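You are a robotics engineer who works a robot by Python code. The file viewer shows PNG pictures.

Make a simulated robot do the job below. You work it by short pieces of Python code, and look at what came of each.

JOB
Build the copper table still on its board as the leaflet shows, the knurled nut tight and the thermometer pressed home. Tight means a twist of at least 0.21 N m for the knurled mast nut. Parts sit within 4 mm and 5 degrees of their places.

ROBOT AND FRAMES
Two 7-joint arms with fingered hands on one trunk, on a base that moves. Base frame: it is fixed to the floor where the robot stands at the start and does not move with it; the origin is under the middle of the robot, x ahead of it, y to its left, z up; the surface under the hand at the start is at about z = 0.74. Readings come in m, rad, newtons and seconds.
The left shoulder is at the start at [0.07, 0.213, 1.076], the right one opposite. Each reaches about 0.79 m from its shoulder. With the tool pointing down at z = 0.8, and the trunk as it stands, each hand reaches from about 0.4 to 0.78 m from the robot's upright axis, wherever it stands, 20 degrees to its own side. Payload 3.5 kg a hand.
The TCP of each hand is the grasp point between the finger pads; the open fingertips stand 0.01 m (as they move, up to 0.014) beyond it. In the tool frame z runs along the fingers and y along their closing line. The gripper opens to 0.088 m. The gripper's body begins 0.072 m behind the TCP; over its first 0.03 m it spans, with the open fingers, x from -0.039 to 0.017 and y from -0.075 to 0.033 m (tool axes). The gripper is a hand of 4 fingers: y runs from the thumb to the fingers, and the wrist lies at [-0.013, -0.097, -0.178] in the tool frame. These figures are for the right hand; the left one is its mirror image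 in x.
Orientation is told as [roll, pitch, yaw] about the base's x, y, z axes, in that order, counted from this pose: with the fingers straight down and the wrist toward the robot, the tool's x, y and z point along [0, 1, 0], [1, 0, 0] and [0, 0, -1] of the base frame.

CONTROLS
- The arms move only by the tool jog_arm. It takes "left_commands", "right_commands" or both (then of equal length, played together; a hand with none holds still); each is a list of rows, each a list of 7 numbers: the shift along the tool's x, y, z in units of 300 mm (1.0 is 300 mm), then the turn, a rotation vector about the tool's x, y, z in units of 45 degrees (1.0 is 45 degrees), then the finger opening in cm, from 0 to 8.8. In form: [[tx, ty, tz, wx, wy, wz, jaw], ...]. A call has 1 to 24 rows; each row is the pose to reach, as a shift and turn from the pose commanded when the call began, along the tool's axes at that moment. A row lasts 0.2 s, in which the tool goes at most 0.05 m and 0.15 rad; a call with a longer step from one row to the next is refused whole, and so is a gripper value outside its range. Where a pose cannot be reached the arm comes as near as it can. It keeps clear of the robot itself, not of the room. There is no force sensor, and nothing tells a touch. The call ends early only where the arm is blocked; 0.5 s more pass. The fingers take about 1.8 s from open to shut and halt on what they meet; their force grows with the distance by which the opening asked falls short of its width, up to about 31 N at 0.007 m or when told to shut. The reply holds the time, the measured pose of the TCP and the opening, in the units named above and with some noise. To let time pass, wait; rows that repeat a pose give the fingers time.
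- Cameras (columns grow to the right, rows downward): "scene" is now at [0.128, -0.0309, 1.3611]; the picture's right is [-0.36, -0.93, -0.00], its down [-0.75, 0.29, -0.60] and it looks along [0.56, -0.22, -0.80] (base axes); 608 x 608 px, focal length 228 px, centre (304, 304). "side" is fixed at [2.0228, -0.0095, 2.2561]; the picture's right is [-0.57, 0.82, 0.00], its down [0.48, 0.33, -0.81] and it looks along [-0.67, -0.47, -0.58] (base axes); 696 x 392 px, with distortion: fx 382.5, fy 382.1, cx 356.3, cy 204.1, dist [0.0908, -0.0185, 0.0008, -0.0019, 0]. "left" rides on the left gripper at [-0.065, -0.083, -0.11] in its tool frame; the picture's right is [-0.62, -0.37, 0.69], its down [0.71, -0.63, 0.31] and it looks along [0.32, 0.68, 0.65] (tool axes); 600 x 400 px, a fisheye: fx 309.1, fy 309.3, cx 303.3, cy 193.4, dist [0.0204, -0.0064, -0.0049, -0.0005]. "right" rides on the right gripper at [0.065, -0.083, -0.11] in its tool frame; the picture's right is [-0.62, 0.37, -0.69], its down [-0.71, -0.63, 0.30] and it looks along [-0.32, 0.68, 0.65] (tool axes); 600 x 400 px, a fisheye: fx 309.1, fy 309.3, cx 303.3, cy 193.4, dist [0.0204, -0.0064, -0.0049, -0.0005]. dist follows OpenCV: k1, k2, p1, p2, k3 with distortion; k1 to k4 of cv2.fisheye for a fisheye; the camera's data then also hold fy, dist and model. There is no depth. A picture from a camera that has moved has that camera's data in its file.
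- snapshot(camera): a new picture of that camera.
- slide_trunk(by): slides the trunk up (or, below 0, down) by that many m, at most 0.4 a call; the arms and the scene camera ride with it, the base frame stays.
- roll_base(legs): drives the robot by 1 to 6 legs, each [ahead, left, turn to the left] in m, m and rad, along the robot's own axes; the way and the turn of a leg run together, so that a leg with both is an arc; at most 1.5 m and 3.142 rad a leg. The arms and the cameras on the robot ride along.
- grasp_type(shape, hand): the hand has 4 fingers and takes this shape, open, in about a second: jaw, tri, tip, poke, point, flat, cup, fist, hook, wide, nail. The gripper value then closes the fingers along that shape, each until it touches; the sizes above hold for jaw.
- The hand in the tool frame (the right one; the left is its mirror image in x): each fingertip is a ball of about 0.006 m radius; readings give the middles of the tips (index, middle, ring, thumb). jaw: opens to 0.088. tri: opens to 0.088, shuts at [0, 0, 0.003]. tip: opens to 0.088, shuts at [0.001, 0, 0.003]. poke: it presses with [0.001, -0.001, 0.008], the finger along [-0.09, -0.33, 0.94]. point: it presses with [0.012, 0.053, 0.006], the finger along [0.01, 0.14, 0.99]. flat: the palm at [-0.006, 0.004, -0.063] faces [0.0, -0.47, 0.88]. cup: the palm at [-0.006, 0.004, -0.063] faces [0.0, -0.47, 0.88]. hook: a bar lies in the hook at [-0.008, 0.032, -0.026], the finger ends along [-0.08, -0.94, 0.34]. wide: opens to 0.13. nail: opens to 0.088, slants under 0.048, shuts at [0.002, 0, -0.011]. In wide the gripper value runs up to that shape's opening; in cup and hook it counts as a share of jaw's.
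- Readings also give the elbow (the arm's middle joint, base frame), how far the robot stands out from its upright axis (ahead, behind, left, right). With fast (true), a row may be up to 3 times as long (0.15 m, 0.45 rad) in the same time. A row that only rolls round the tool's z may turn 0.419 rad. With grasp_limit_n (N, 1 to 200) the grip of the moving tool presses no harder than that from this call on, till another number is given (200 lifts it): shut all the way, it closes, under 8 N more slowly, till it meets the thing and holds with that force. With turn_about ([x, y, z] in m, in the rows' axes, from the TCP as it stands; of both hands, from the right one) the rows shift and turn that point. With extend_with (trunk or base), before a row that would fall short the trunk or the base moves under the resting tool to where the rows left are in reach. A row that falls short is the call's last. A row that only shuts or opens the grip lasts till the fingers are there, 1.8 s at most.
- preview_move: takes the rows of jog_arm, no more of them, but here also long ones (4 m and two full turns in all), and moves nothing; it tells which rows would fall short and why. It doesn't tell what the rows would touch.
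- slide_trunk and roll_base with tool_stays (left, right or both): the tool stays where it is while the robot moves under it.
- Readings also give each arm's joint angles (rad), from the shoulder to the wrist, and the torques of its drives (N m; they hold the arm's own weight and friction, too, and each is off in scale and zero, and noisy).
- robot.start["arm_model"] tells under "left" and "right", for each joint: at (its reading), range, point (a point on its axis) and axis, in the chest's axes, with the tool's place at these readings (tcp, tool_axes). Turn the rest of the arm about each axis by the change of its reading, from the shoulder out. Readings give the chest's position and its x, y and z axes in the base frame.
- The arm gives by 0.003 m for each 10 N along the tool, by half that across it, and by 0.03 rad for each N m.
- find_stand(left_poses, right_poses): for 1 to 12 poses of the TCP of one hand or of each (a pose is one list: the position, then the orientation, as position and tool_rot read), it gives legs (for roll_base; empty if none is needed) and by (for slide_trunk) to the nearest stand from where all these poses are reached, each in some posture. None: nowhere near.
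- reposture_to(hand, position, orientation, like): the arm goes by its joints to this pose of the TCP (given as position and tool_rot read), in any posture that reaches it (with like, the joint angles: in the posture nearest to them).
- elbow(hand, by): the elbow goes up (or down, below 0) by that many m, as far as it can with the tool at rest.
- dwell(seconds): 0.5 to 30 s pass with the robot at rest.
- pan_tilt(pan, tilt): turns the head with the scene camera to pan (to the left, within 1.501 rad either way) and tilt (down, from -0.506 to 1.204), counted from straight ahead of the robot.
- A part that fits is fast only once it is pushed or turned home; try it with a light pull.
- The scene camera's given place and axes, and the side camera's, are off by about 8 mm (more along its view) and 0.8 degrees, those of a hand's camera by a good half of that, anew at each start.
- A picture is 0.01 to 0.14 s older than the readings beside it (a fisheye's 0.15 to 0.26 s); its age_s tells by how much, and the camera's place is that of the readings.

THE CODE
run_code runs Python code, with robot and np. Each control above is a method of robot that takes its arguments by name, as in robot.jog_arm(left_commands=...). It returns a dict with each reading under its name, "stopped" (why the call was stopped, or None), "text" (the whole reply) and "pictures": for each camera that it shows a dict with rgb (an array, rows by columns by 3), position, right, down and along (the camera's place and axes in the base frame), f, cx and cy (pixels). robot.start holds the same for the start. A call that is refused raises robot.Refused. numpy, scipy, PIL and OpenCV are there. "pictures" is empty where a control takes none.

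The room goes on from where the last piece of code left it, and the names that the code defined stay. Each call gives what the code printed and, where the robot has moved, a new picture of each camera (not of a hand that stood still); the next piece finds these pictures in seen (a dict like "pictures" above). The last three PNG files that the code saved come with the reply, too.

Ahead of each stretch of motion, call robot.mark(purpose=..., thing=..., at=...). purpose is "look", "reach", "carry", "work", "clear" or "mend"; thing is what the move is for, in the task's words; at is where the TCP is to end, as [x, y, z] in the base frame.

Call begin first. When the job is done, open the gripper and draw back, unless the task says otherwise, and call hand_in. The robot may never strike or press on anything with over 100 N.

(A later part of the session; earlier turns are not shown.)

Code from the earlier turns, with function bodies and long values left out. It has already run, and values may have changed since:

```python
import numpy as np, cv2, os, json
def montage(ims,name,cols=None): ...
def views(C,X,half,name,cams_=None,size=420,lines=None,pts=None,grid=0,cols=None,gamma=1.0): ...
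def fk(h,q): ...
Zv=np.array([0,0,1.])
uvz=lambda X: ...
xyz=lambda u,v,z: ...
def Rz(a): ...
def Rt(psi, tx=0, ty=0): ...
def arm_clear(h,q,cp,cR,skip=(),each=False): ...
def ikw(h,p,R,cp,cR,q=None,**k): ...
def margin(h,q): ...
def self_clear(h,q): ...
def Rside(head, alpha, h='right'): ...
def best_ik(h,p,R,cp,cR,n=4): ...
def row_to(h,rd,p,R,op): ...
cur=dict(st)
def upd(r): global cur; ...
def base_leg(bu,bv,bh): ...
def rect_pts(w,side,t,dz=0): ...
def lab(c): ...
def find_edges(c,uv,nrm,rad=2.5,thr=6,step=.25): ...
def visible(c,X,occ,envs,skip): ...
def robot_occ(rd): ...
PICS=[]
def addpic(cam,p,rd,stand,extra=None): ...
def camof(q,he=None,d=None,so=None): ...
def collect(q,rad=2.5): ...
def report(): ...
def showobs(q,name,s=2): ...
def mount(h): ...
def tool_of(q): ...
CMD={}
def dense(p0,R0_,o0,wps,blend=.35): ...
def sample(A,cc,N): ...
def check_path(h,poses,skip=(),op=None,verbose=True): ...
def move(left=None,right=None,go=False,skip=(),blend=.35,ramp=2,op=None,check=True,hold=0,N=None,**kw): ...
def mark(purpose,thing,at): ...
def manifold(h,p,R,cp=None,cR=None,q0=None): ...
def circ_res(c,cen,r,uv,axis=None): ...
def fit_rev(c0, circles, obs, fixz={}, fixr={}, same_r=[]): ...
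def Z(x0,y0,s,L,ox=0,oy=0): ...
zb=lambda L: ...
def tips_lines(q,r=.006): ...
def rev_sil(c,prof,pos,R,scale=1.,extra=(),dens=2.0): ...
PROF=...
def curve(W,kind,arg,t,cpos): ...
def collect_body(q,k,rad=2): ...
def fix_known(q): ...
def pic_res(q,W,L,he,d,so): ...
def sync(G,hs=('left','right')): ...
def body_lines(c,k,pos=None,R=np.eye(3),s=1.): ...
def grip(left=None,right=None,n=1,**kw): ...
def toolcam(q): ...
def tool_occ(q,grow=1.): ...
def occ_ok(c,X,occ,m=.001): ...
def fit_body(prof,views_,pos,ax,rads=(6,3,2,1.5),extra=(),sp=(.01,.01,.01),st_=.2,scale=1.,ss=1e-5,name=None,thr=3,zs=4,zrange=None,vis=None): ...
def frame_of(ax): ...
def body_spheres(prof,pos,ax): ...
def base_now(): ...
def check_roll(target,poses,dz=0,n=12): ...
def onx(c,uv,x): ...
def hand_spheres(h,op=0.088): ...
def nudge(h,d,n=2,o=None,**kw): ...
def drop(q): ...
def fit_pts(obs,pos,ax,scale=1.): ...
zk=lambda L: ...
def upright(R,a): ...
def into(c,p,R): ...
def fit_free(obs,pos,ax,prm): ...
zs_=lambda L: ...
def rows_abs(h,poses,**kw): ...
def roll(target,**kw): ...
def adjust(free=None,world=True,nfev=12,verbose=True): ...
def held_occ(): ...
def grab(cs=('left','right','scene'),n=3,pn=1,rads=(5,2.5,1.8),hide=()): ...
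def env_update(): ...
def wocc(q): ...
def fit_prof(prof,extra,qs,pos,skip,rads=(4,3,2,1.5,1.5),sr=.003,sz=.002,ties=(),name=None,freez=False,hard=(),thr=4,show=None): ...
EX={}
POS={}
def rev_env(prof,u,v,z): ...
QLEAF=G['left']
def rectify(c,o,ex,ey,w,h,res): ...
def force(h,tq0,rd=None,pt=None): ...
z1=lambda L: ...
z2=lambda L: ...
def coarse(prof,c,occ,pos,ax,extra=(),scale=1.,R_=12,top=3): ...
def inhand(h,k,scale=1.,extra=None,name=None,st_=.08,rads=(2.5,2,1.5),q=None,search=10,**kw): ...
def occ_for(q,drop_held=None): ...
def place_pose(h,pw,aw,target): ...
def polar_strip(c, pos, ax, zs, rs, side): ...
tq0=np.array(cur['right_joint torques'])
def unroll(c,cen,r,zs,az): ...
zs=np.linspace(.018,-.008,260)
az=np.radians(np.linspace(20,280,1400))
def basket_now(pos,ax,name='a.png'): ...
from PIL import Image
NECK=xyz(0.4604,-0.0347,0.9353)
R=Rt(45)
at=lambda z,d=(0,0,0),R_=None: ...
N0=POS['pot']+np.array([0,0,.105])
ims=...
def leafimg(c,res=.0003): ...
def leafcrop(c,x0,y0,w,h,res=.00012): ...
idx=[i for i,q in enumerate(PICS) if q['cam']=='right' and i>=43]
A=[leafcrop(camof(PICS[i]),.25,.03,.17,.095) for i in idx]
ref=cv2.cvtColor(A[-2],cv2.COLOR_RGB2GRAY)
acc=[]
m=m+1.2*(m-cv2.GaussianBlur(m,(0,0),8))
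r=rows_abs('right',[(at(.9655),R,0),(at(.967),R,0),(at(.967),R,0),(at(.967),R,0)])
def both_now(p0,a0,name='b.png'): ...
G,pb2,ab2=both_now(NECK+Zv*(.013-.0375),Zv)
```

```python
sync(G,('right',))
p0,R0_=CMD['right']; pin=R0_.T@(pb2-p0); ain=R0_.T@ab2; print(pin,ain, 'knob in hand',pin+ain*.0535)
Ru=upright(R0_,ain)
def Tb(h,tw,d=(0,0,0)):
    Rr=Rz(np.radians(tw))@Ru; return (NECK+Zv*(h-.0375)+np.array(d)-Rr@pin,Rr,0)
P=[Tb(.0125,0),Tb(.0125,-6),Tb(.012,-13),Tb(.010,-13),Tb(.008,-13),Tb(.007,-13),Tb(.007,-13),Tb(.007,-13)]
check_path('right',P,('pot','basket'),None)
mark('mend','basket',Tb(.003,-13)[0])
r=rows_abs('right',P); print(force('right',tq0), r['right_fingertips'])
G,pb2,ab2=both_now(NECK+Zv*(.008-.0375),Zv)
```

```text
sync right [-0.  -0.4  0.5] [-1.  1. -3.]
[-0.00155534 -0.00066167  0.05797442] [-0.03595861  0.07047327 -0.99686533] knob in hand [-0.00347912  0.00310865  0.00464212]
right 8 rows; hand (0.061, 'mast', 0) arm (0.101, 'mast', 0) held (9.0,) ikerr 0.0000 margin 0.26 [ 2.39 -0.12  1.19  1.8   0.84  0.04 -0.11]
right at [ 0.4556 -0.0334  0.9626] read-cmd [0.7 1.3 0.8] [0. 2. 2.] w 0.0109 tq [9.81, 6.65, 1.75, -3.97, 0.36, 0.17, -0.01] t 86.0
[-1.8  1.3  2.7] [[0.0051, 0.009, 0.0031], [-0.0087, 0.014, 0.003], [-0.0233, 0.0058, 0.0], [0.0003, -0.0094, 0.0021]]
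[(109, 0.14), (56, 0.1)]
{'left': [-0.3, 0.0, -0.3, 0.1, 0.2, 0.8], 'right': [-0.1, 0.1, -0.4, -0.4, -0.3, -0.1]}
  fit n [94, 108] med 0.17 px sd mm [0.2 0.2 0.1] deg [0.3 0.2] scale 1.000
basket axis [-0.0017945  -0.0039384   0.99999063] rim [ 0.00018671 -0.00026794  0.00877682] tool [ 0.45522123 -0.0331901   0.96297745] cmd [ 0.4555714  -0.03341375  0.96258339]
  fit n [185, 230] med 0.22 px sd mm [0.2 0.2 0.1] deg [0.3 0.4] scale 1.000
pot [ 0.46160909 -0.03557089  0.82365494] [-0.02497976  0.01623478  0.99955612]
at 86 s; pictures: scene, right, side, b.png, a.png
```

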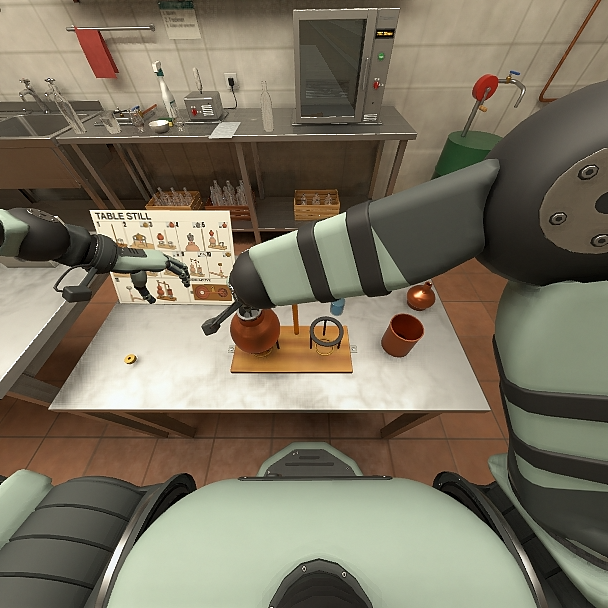

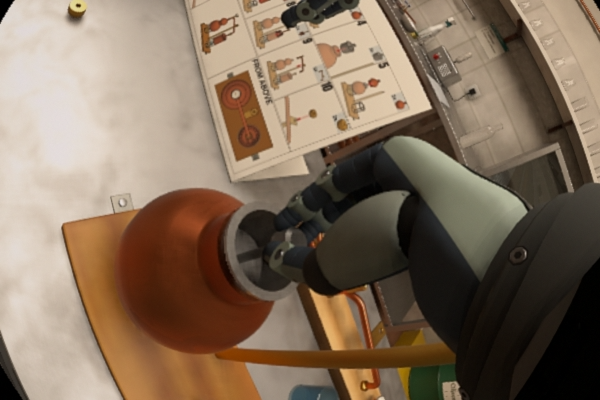

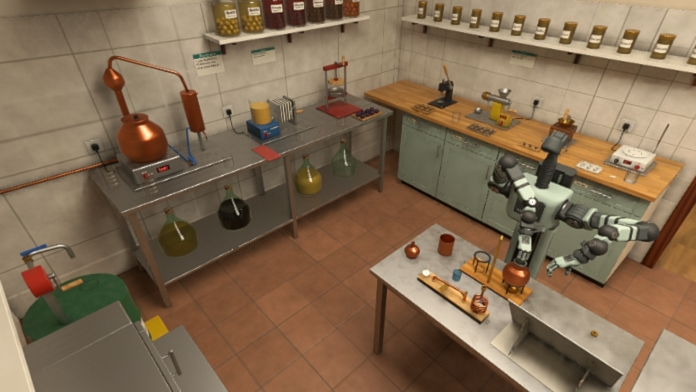

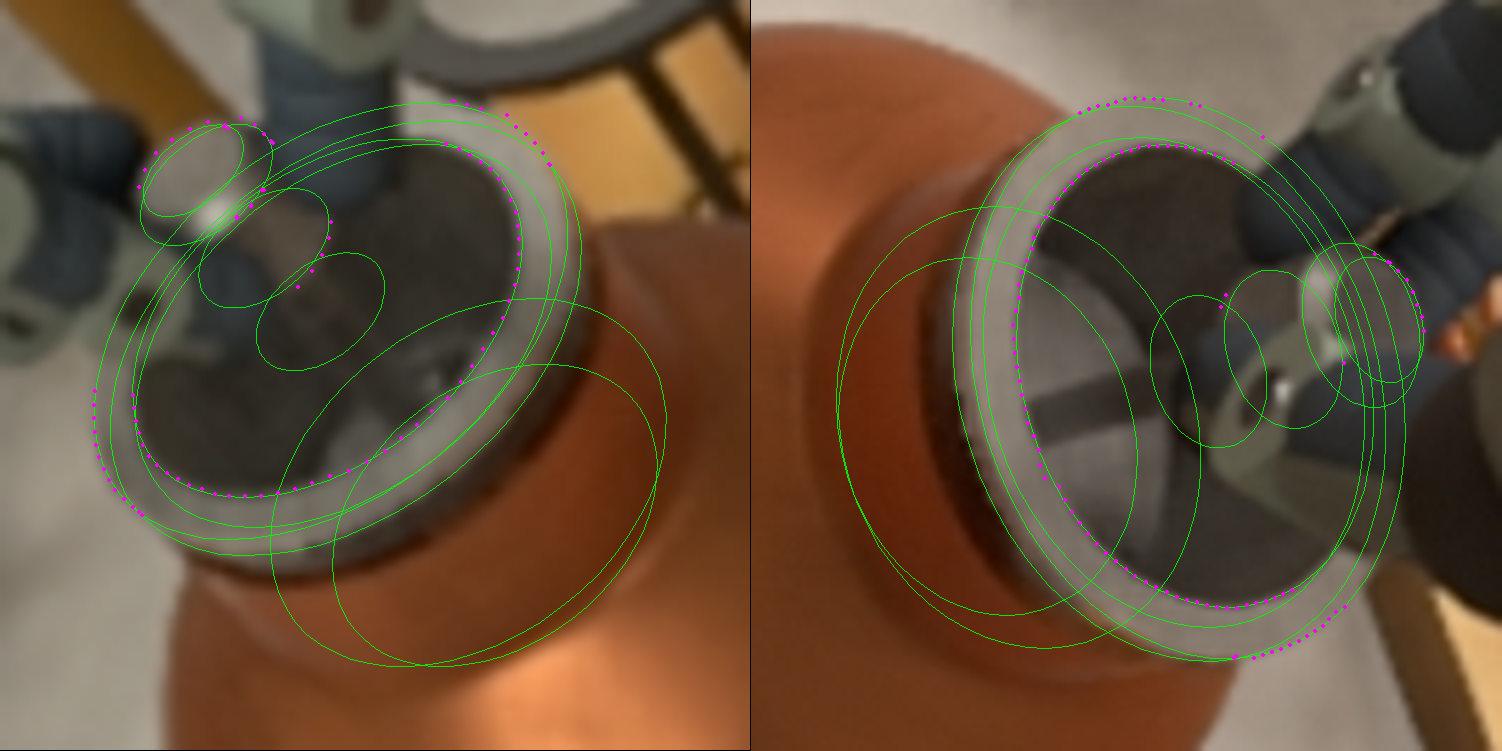

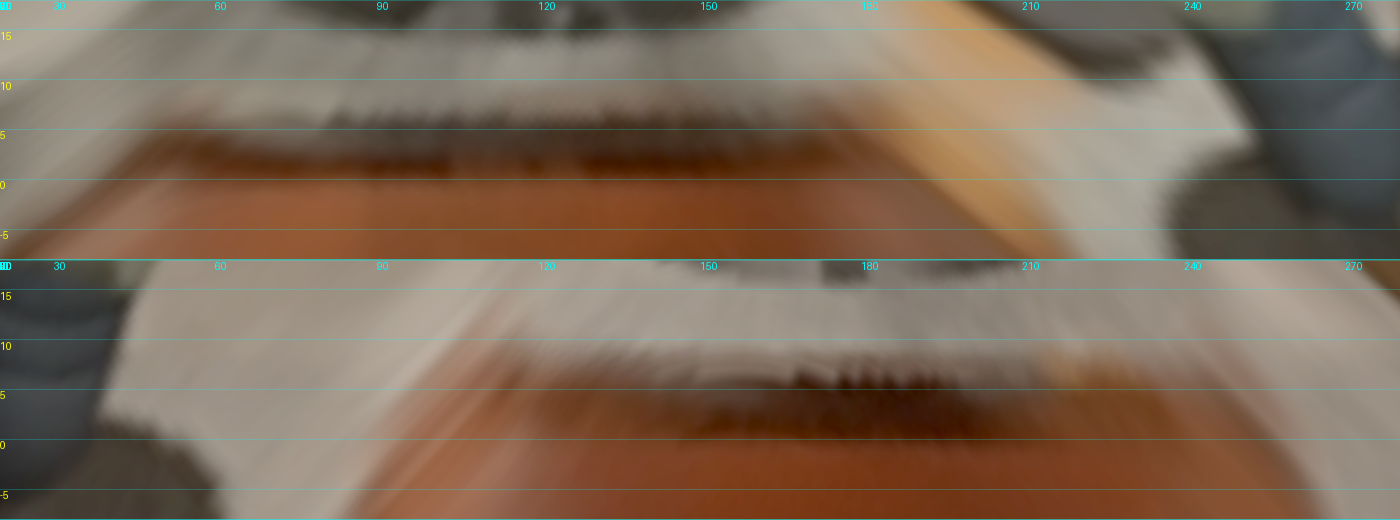

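```python
tq1=np.array(cur['right_joint torques'])
r=rows_abs('right',[Tb(.0055,-13),Tb(.004,-13),Tb(.004,-13),Tb(.004,-13)]); print(force('right',tq1), r['right_fingertips'])
G,pb2,ab2=both_now(NECK+Zv*(.007-.0375),Zv)
```

```text
right at [ 0.4556 -0.0334  0.9596] read-cmd [0.9 1.  0.7] [ 0. -0.  3.] w 0.0109 tq [9.51, 6.92, 0.98, -3.6, 0.75, 0.26, 0.01] t 87.2
[-1.3  0.8  1. ] [[0.0054, 0.0063, 0.0013], [-0.0107, 0.0129, 0.0042], [-0.0234, 0.005, -0.0001], [0.0028, -0.0072, 0.0011]]
[(106, 0.11), (53, 0.1)]
{'left': [-0.4, 0.3, -0.1, -0.1, 0.4, 0.5], 'right': [-0.5, -0.0, -0.1, -0.5, -0.7, -0.2]}
  fit n [49, 73] med 0.45 px sd mm [0.4 0.3 0.2] deg [0.5 0.5] scale 1.000
basket axis [-0.2009157   0.07023548  0.97708744] rim [-3.07660197e-04 -7.68461175e-05  8.60712167e-03] tool [ 0.45623587 -0.03222051  0.96006126] cmd [ 0.4555714  -0.03341375  0.95958339]
  fit n [182, 238] med 0.23 px sd mm [0.2 0.2 0.1] deg [0.3 0.4] scale 1.000
pot [ 0.46159253 -0.03524083  0.82366113] [-0.02656779  0.00627823  0.9996273 ]
at 87 s; pictures: scene, side, b.png, a.png
```

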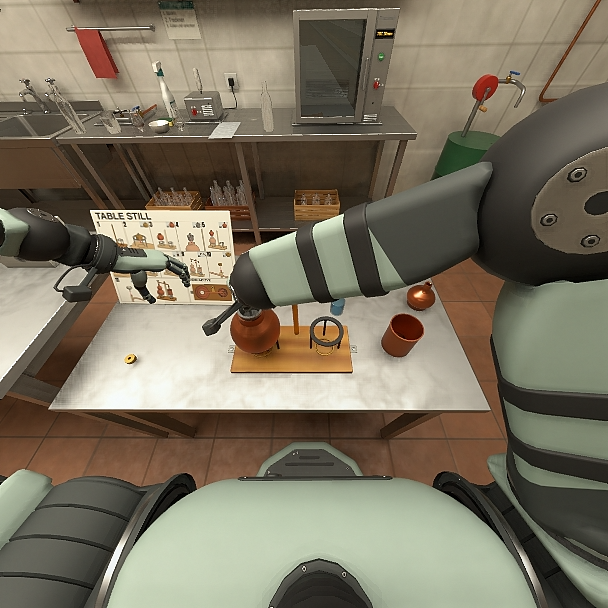

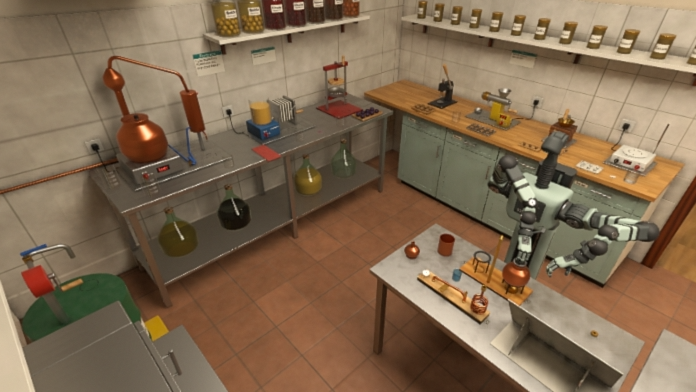

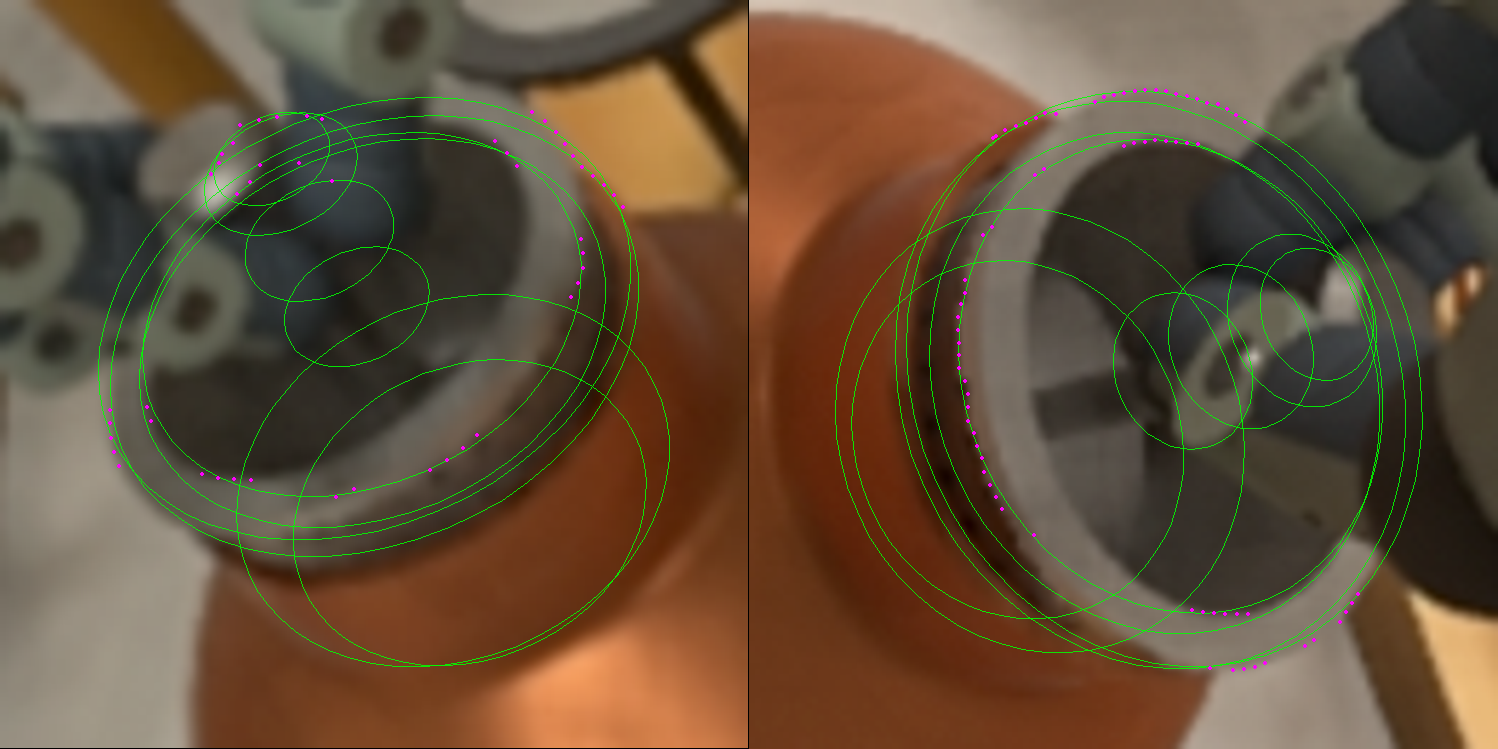

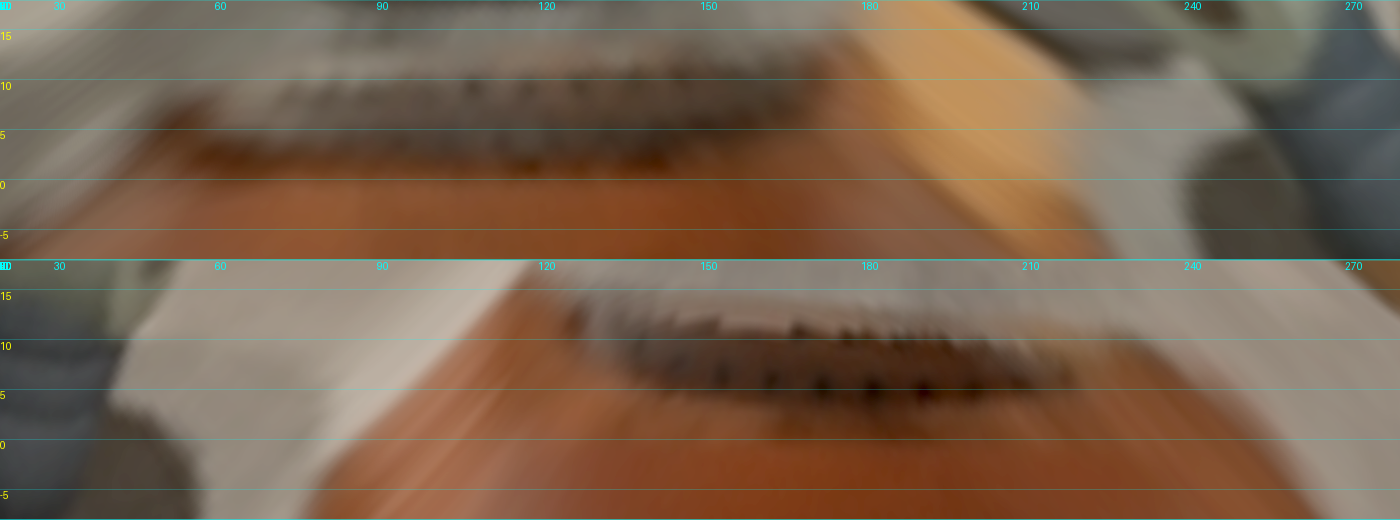

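```python
V=[(camof(G[k]),occ_for(G[k])) for k in G]
best=None
for a in((.05,-.08),(.08,-.04),(0,-.1)):
    a0=xyz(a[0],a[1],1); a0/=np.linalg.norm(a0); p0=NECK+xyz(a[0]*.025,a[1]*.025,.011)-a0*.0375
    pb2,ab2,s_=fit_body(PROF['basket'],V,p0,a0,extra=EX['basket'],rads=(4,3,2,1.5,1.2),st_=.08,name='b.png',zrange=(.036,.07)); print('axis',uvz(ab2),'rim',uvz(pb2+ab2*.0375-NECK),'z15',uvz(pb2+ab2*.015-NECK))
for ps in(-5,10,30,50,70):
    check_path('right',[(at(.965,R_=Rt(ps)),Rt(ps),.016)],('pot','basket'),None)
```

```text
fit n [79, 111] med 0.16 px sd mm [0.2 0.2 0.1] deg [0.2 0.2] scale 1.000
axis [ 0.04079723 -0.03584302  0.99852434] rim [ 0.00163935 -0.00125986  0.01016971] z15 [ 0.00072141 -0.00045339 -0.01229709]
  fit n [78, 111] med 0.16 px sd mm [0.2 0.2 0.1] deg [0.2 0.2] scale 1.000
axis [ 0.04078194 -0.03577039  0.99852757] rim [ 0.00163736 -0.00126016  0.01016969] z15 [ 0.00071977 -0.00045533 -0.01229718]
  fit n [79, 110] med 0.15 px sd mm [0.2 0.2 0.1] deg [0.2 0.2] scale 1.000
axis [ 0.04087134 -0.03603976  0.99851423] rim [ 0.0016394  -0.00125753  0.01016765] z15 [ 0.00071979 -0.00044664 -0.01229892]
right 1 rows; hand (0.064, 'mast', 0) arm (0.146, 'mast', 0) held (9.0,) ikerr 0.0000 margin 0.03 [ 2.35 -0.37  1.28  1.46  1.29 -0.18  0.33]
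right 1 rows; hand (0.067, 'mast', 0) arm (0.131, 'mast', 0) held (9.0,) ikerr 0.0000 margin 0.09 [ 2.52 -0.31  1.1   1.65  0.88 -0.21  0.28]
right 1 rows; hand (0.065, 'mast', 0) arm (0.108, 'mast', 0) held (9.0,) ikerr 0.0000 margin 0.23 [ 2.49 -0.17  1.05  1.74  0.66 -0.13 -0.04]
right 1 rows; hand (0.05, 'mast', 0) arm (0.083, 'mast', 0) held (9.0,) ikerr 0.0000 margin 0.33 [ 2.45 -0.07  0.99  1.75  0.43 -0.17 -0.41]
right 1 rows; hand (0.033, 'mast', 0) arm (0.058, 'mast', 0) held (9.0,) ikerr 0.0000 margin 0.38 [ 2.39 -0.02  0.92  1.68  0.22 -0.33 -0.75]
at 87 s; pictures: b.png
```

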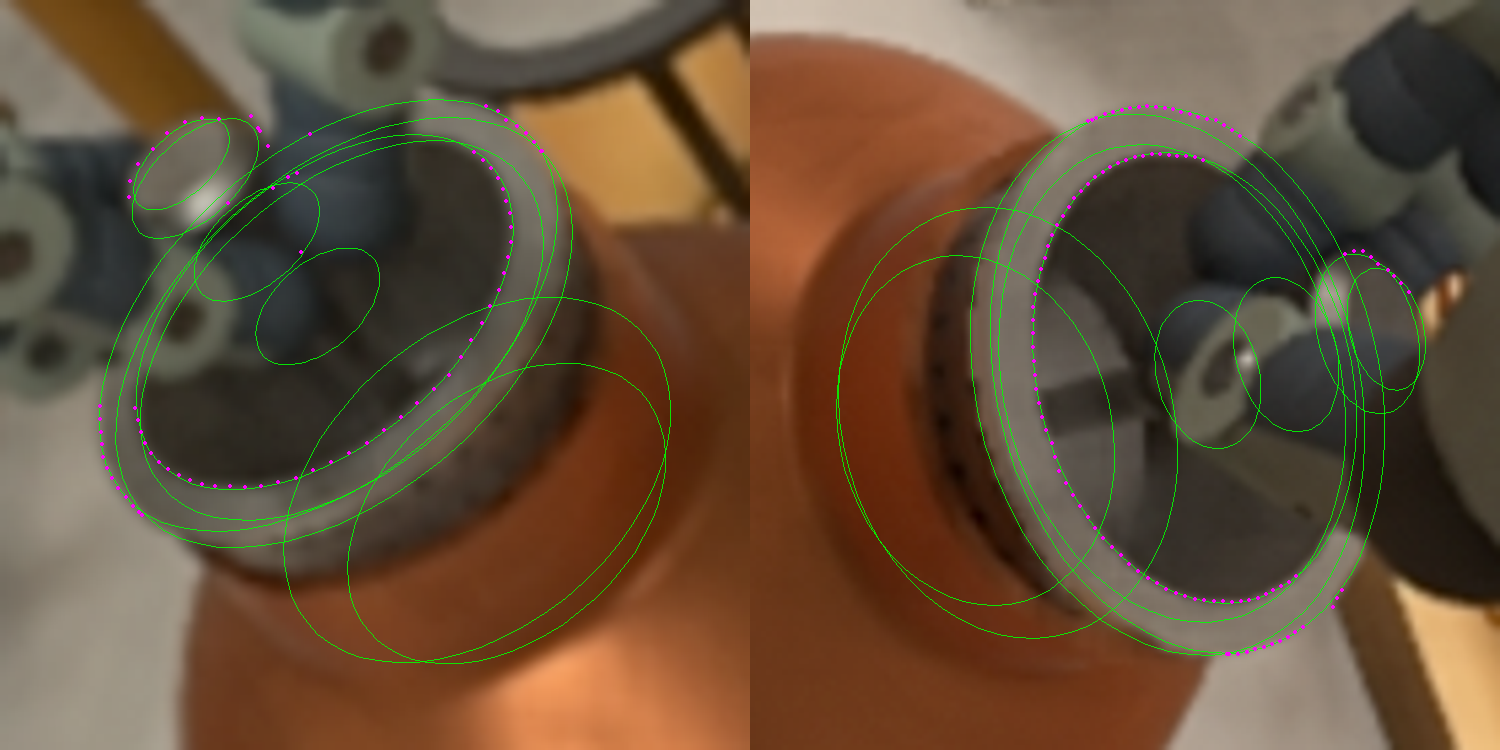

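```python
sync(G,('right',))
kin=np.array([-.0025,.001,0])
atk=lambda z,ps,d=(0,0,0):(np.r_[NECK[:2],z]-Rt(ps)@kin+np.array(d),Rt(ps))
p0,R0_=CMD['right']
P=[(p0,R0_,.021),(*atk(.963,30),.021),(*atk(.966,28),.021),(*atk(.966,28),.021),(*atk(.966,28),.021)]
r=rows_abs('right',P); print(r['right_fingertips'])
def bfit(name='b.png',h0=.009,pot=False):
    G=grab(('left','right')); V=[(camof(G[k]),occ_for(G[k])) for k in G]; res=[]
    import io,contextlib
    for hh in(.003,.0095):
      for a in((0,0),(.08,0),(-.08,0),(0,.08),(0,-.08)):
        if hh<.005 and a!=(0,0): continue
        a0=xyz(a[0],a[1],1); a0/=np.linalg.norm(a0); p0=NECK+xyz(a[0]*.023,a[1]*.023,hh)-a0*.0375; f=io.StringIO()
        with contextlib.redirect_stdout(f): pb,ab,s_=fit_body(PROF['basket'],V,p0,a0,extra=EX['basket'],rads=(3,2,1.2),st_=.08,zrange=(.036,.07))
        n=sum(eval(f.getvalue().split('n ')[1].split(' med')[0])); res.append((n,pb,ab))
    n,pb,ab=max(res,key=lambda t:t[0]); pb,ab,s_=fit_body(PROF['basket'],V,pb,ab,extra=EX['basket'],rads=(1.5,1.2),st_=.08,zrange=(.036,.07),name=name)
    print('basket axis',np.round(uvz(ab),3),'rim mm',np.round(uvz(pb+ab*.0375-NECK)*1000,1),'tool',np.round(uvz(tool_of(G['right'])[0]),4),'cmd',np.round(uvz(CMD['right'][0]),4))
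    montage([unroll(camof(G[k]),NECK,.0288,zs,az) for k in('left','right')],'a.png',1)
    return G,pb,ab
G,pb2,ab2=bfit()
```

```text
sync right [0.7 1.2 0.5] [ 2. -1.  2.]
right at [ 0.4583 -0.033   0.966 ] read-cmd [ 1.1 -0.  -0.1] [ 2. -2. -4.] w 0.0216 tq [10.23, 6.86, 2.43, -4.22, -0.07, 0.48, 0.03] t 89.3
[[0.0053, 0.0165, 0.0031], [-0.0099, 0.0165, 0.0039], [-0.0229, 0.0158, -0.0001], [0.0006, -0.0161, 0.0018]]
[(113, 0.13), (61, 0.09)]
{'left': [-0.4, 0.1, -0.4, -0.1, 0.5, 0.8], 'right': [-0.4, -0.3, -1.3, -0.1, -0.9, -0.5]}
  fit n [101, 123] med 0.21 px sd mm [0.2 0.2 0.1] deg [0.3 0.2] scale 1.000
basket axis [ 0.057 -0.045  0.997] rim mm [ 1.4 -1.4  8.3] tool [ 0.4574 -0.0329  0.9666] cmd [ 0.4583 -0.033   0.966 ]
at 89 s; pictures: scene, right, side, b.png, a.png
```

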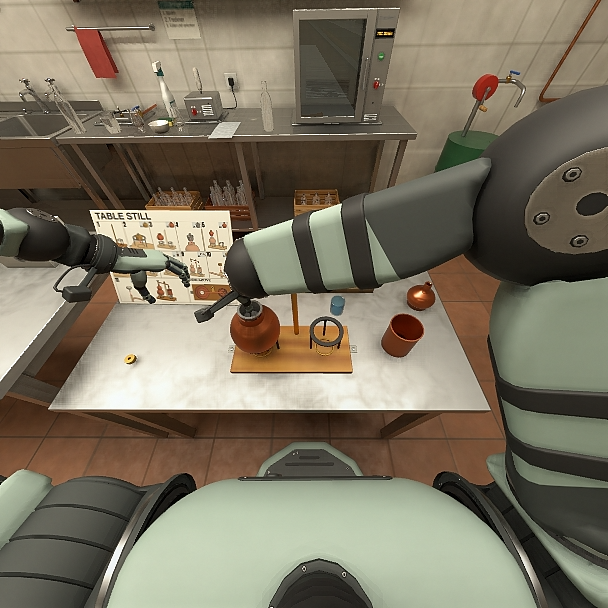

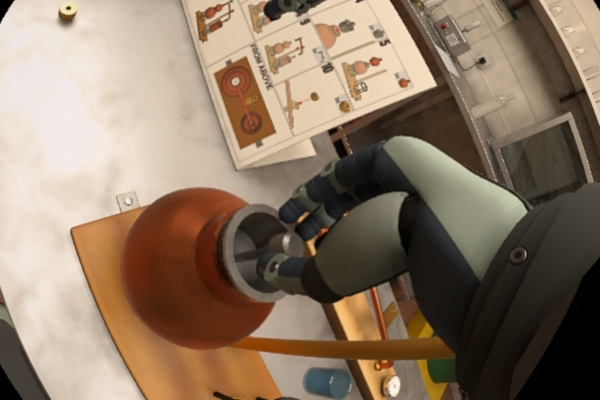

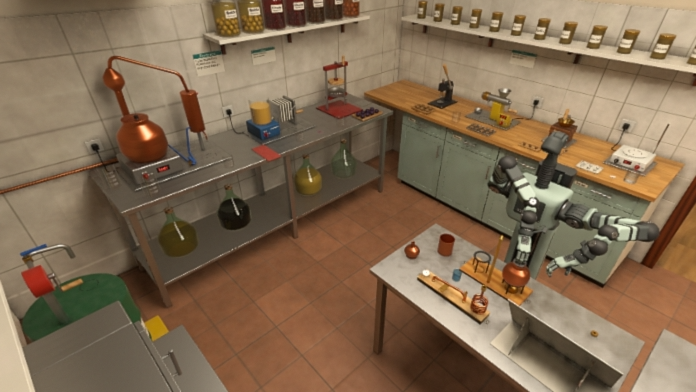

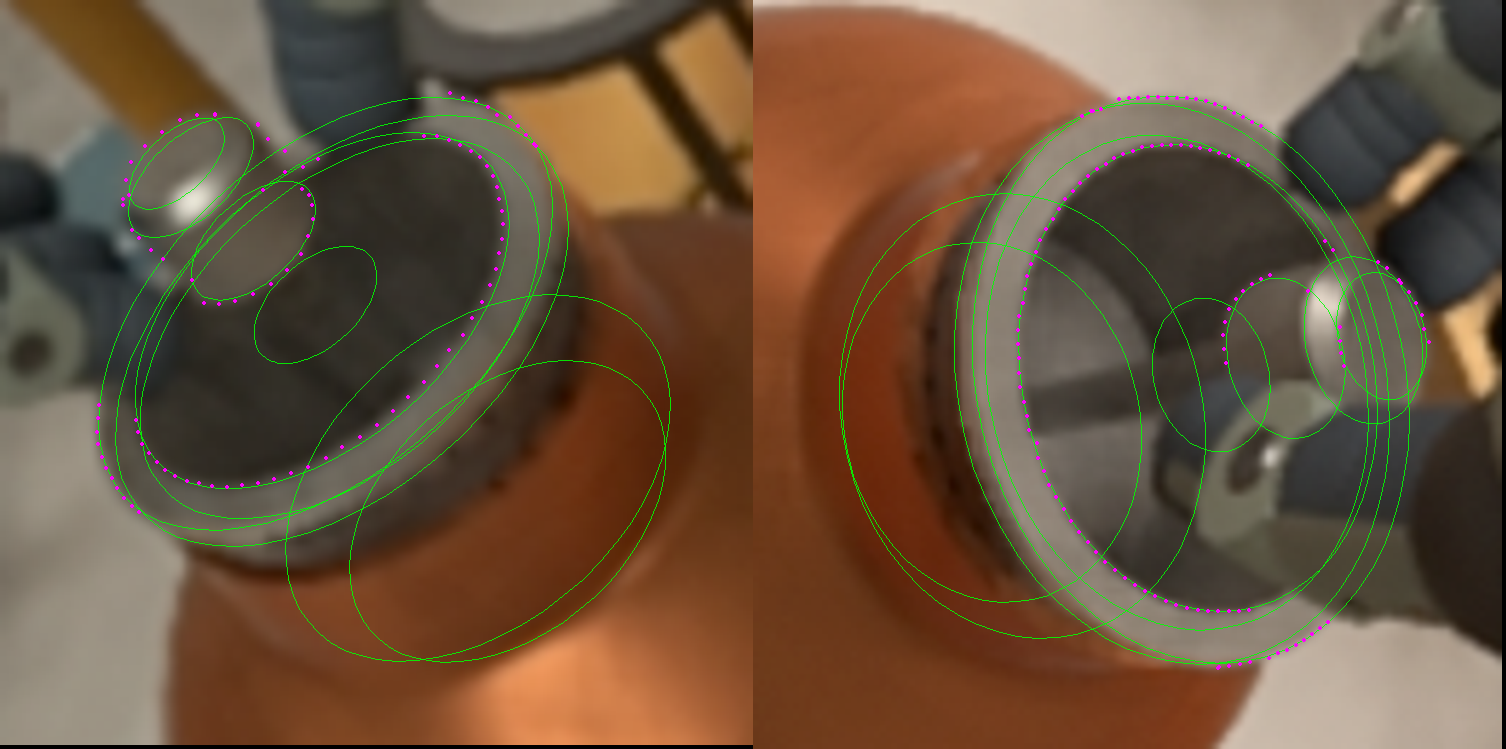

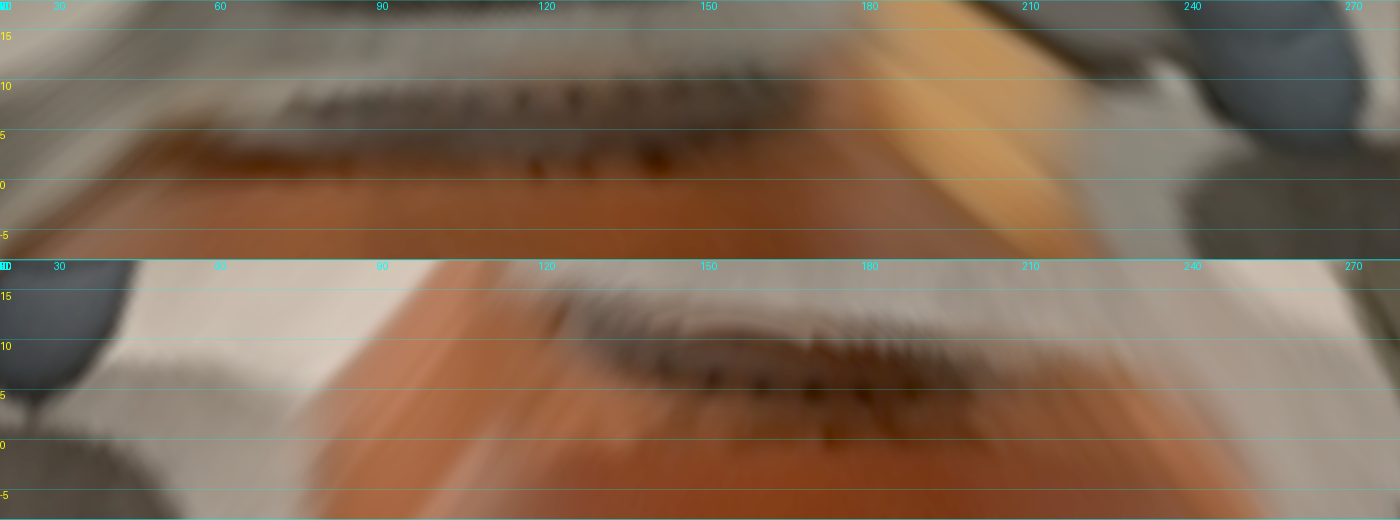

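```python
sync(G,('right',))
kn=pb2+ab2*.0535; Rr=Rt(28); pt=kn-Rr@np.array([-.0022,.0005,.0055]); print(uvz(pt))
r=rows_abs('right',[(pt,Rr,.02),(pt,Rr,0),(pt,Rr,0),(pt,Rr,0),(pt,Rr,0),(pt,Rr,0)],grasp_limit_n=8); print(r['right_fingertips'])
G,pb2,ab2=bfit()
p0,R0_=tool_of(G['right']); print('knob in hand',R0_.T@(pb2+ab2*.0535-p0))
```

```text
sync right [-0.9  0.   0.6] [ 2. -0. -3.]
[ 0.46125595 -0.03506893  0.96501413]
right at [ 0.4613 -0.0351  0.965 ] read-cmd [ 2.8 -0.1 -1.6] [-1. -0.  5.] w 0.0079 tq [11.17, 7.1, 2.71, -4.81, -0.1, 0.61, 0.1] t 91.3
[[0.0049, 0.011, 0.0035], [-0.0092, 0.0028, 0.0022], [-0.0225, 0.0032, -0.0005], [-0.0004, -0.0116, 0.0016]]
[(120, 0.12), (56, 0.07)]
{'left': [-0.4, 0.2, -0.2, -0.0, 0.4, 0.7], 'right': [-0.6, -0.4, -0.4, -0.0, -1.0, -0.6]}
  fit n [107, 135] med 0.17 px sd mm [0.2 0.2 0.1] deg [0.3 0.2] scale 1.000
basket axis [0.014 0.082 0.997] rim mm [0.4 1.5 6.9] tool [ 0.4623 -0.035   0.9645] cmd [ 0.4613 -0.0351  0.965 ]
knob in hand [0.00342338 0.00037618 0.0063752 ]
at 91 s; pictures: scene, right, side, b.png, a.png
```

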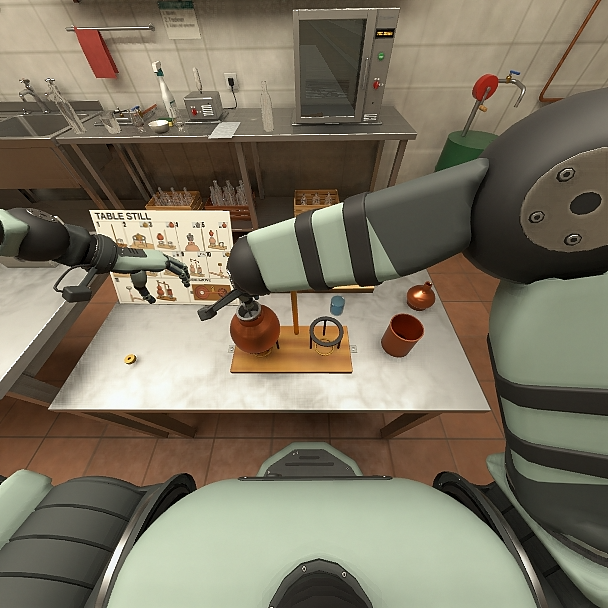

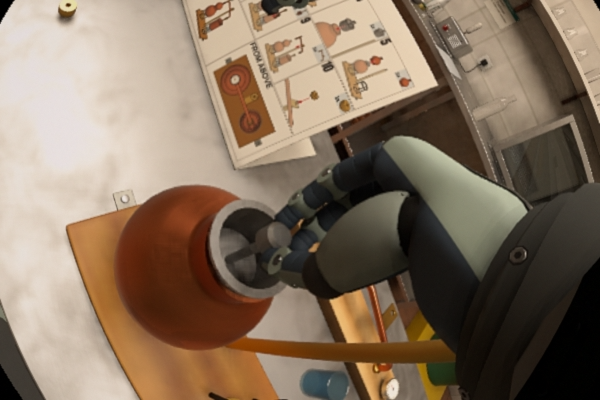

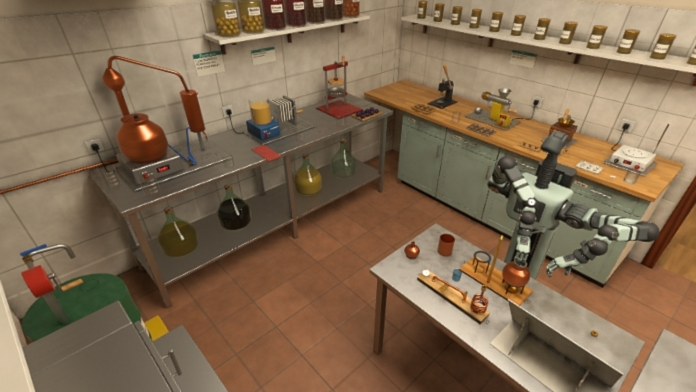

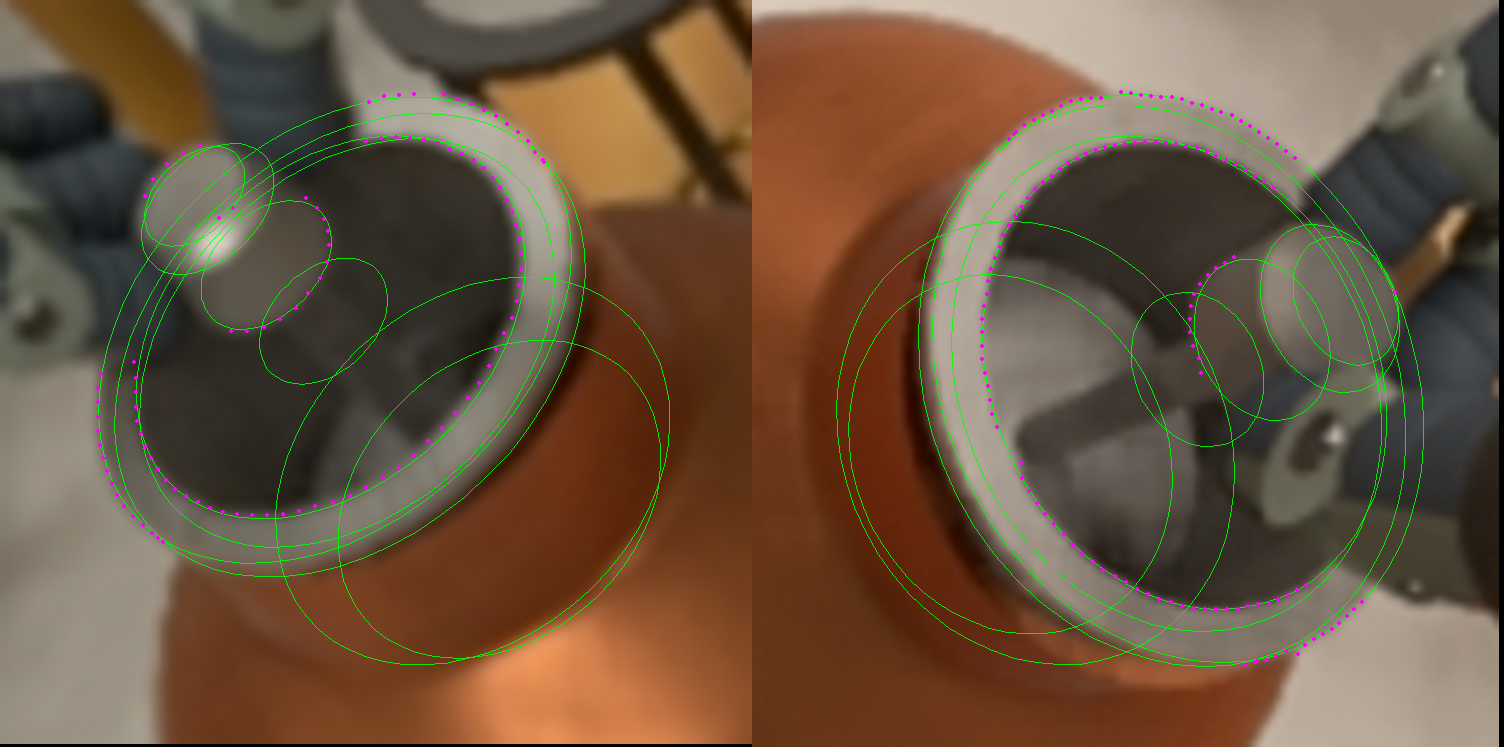

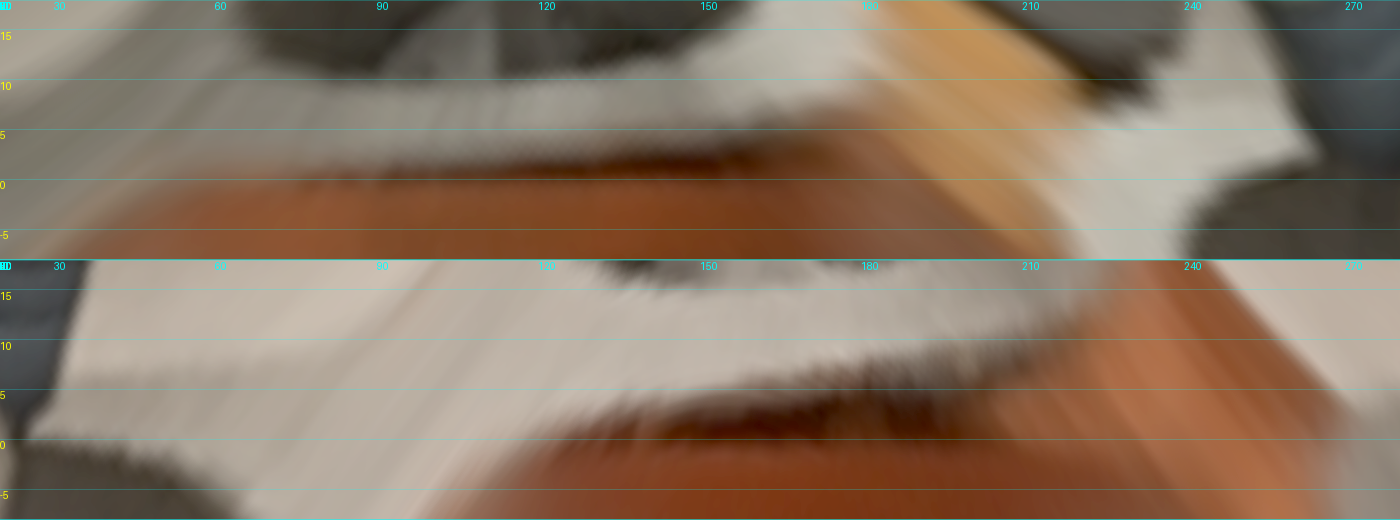

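```python
sync(G,('right',))
p0,R0_=CMD['right']
P=[(p0+xyz(-.0003,-.0015,-.0007),R0_,0),(p0+xyz(-.0005,-.0028,-.002),R0_,0),(p0+xyz(-.0005,-.003,-.0035),R0_,0),(p0+xyz(-.0005,-.003,-.004),R0_,0)]
P+=[(P[-1][0],R0_,.028)]*3
r=rows_abs('right',P); print(r['right_fingertips'])
G,pb2,ab2=bfit()
```

```text
sync right [ 1.   0.  -0.5] [-2.  0.  5.]
right at [ 0.4618 -0.038   0.9605] read-cmd [ 1.1 -0.7 -0.1] [ 1. -1. -0.] w 0.0272 tq [11.01, 6.8, 2.66, -4.23, -0.02, 0.42, 0.09] t 94.0
[[0.0046, 0.0202, 0.0043], [-0.0087, 0.0199, 0.0027], [-0.0223, 0.02, 0.0002], [-0.0002, -0.0215, 0.0029]]
[(113, 0.13), (54, 0.09)]
{'left': [-0.4, 0.1, -0.3, -0.1, 0.4, 0.7], 'right': [-0.4, 0.3, -0.8, -0.3, -0.7, -0.2]}
  fit n [130, 145] med 0.27 px sd mm [0.2 0.2 0.1] deg [0.2 0.2] scale 1.000
basket axis [0.    0.001 1.   ] rim mm [-0.2  0.1  1.8] tool [ 0.4615 -0.0384  0.9597] cmd [ 0.4618 -0.038   0.9605]
at 94 s; pictures: scene, right, side, b.png, a.png
```

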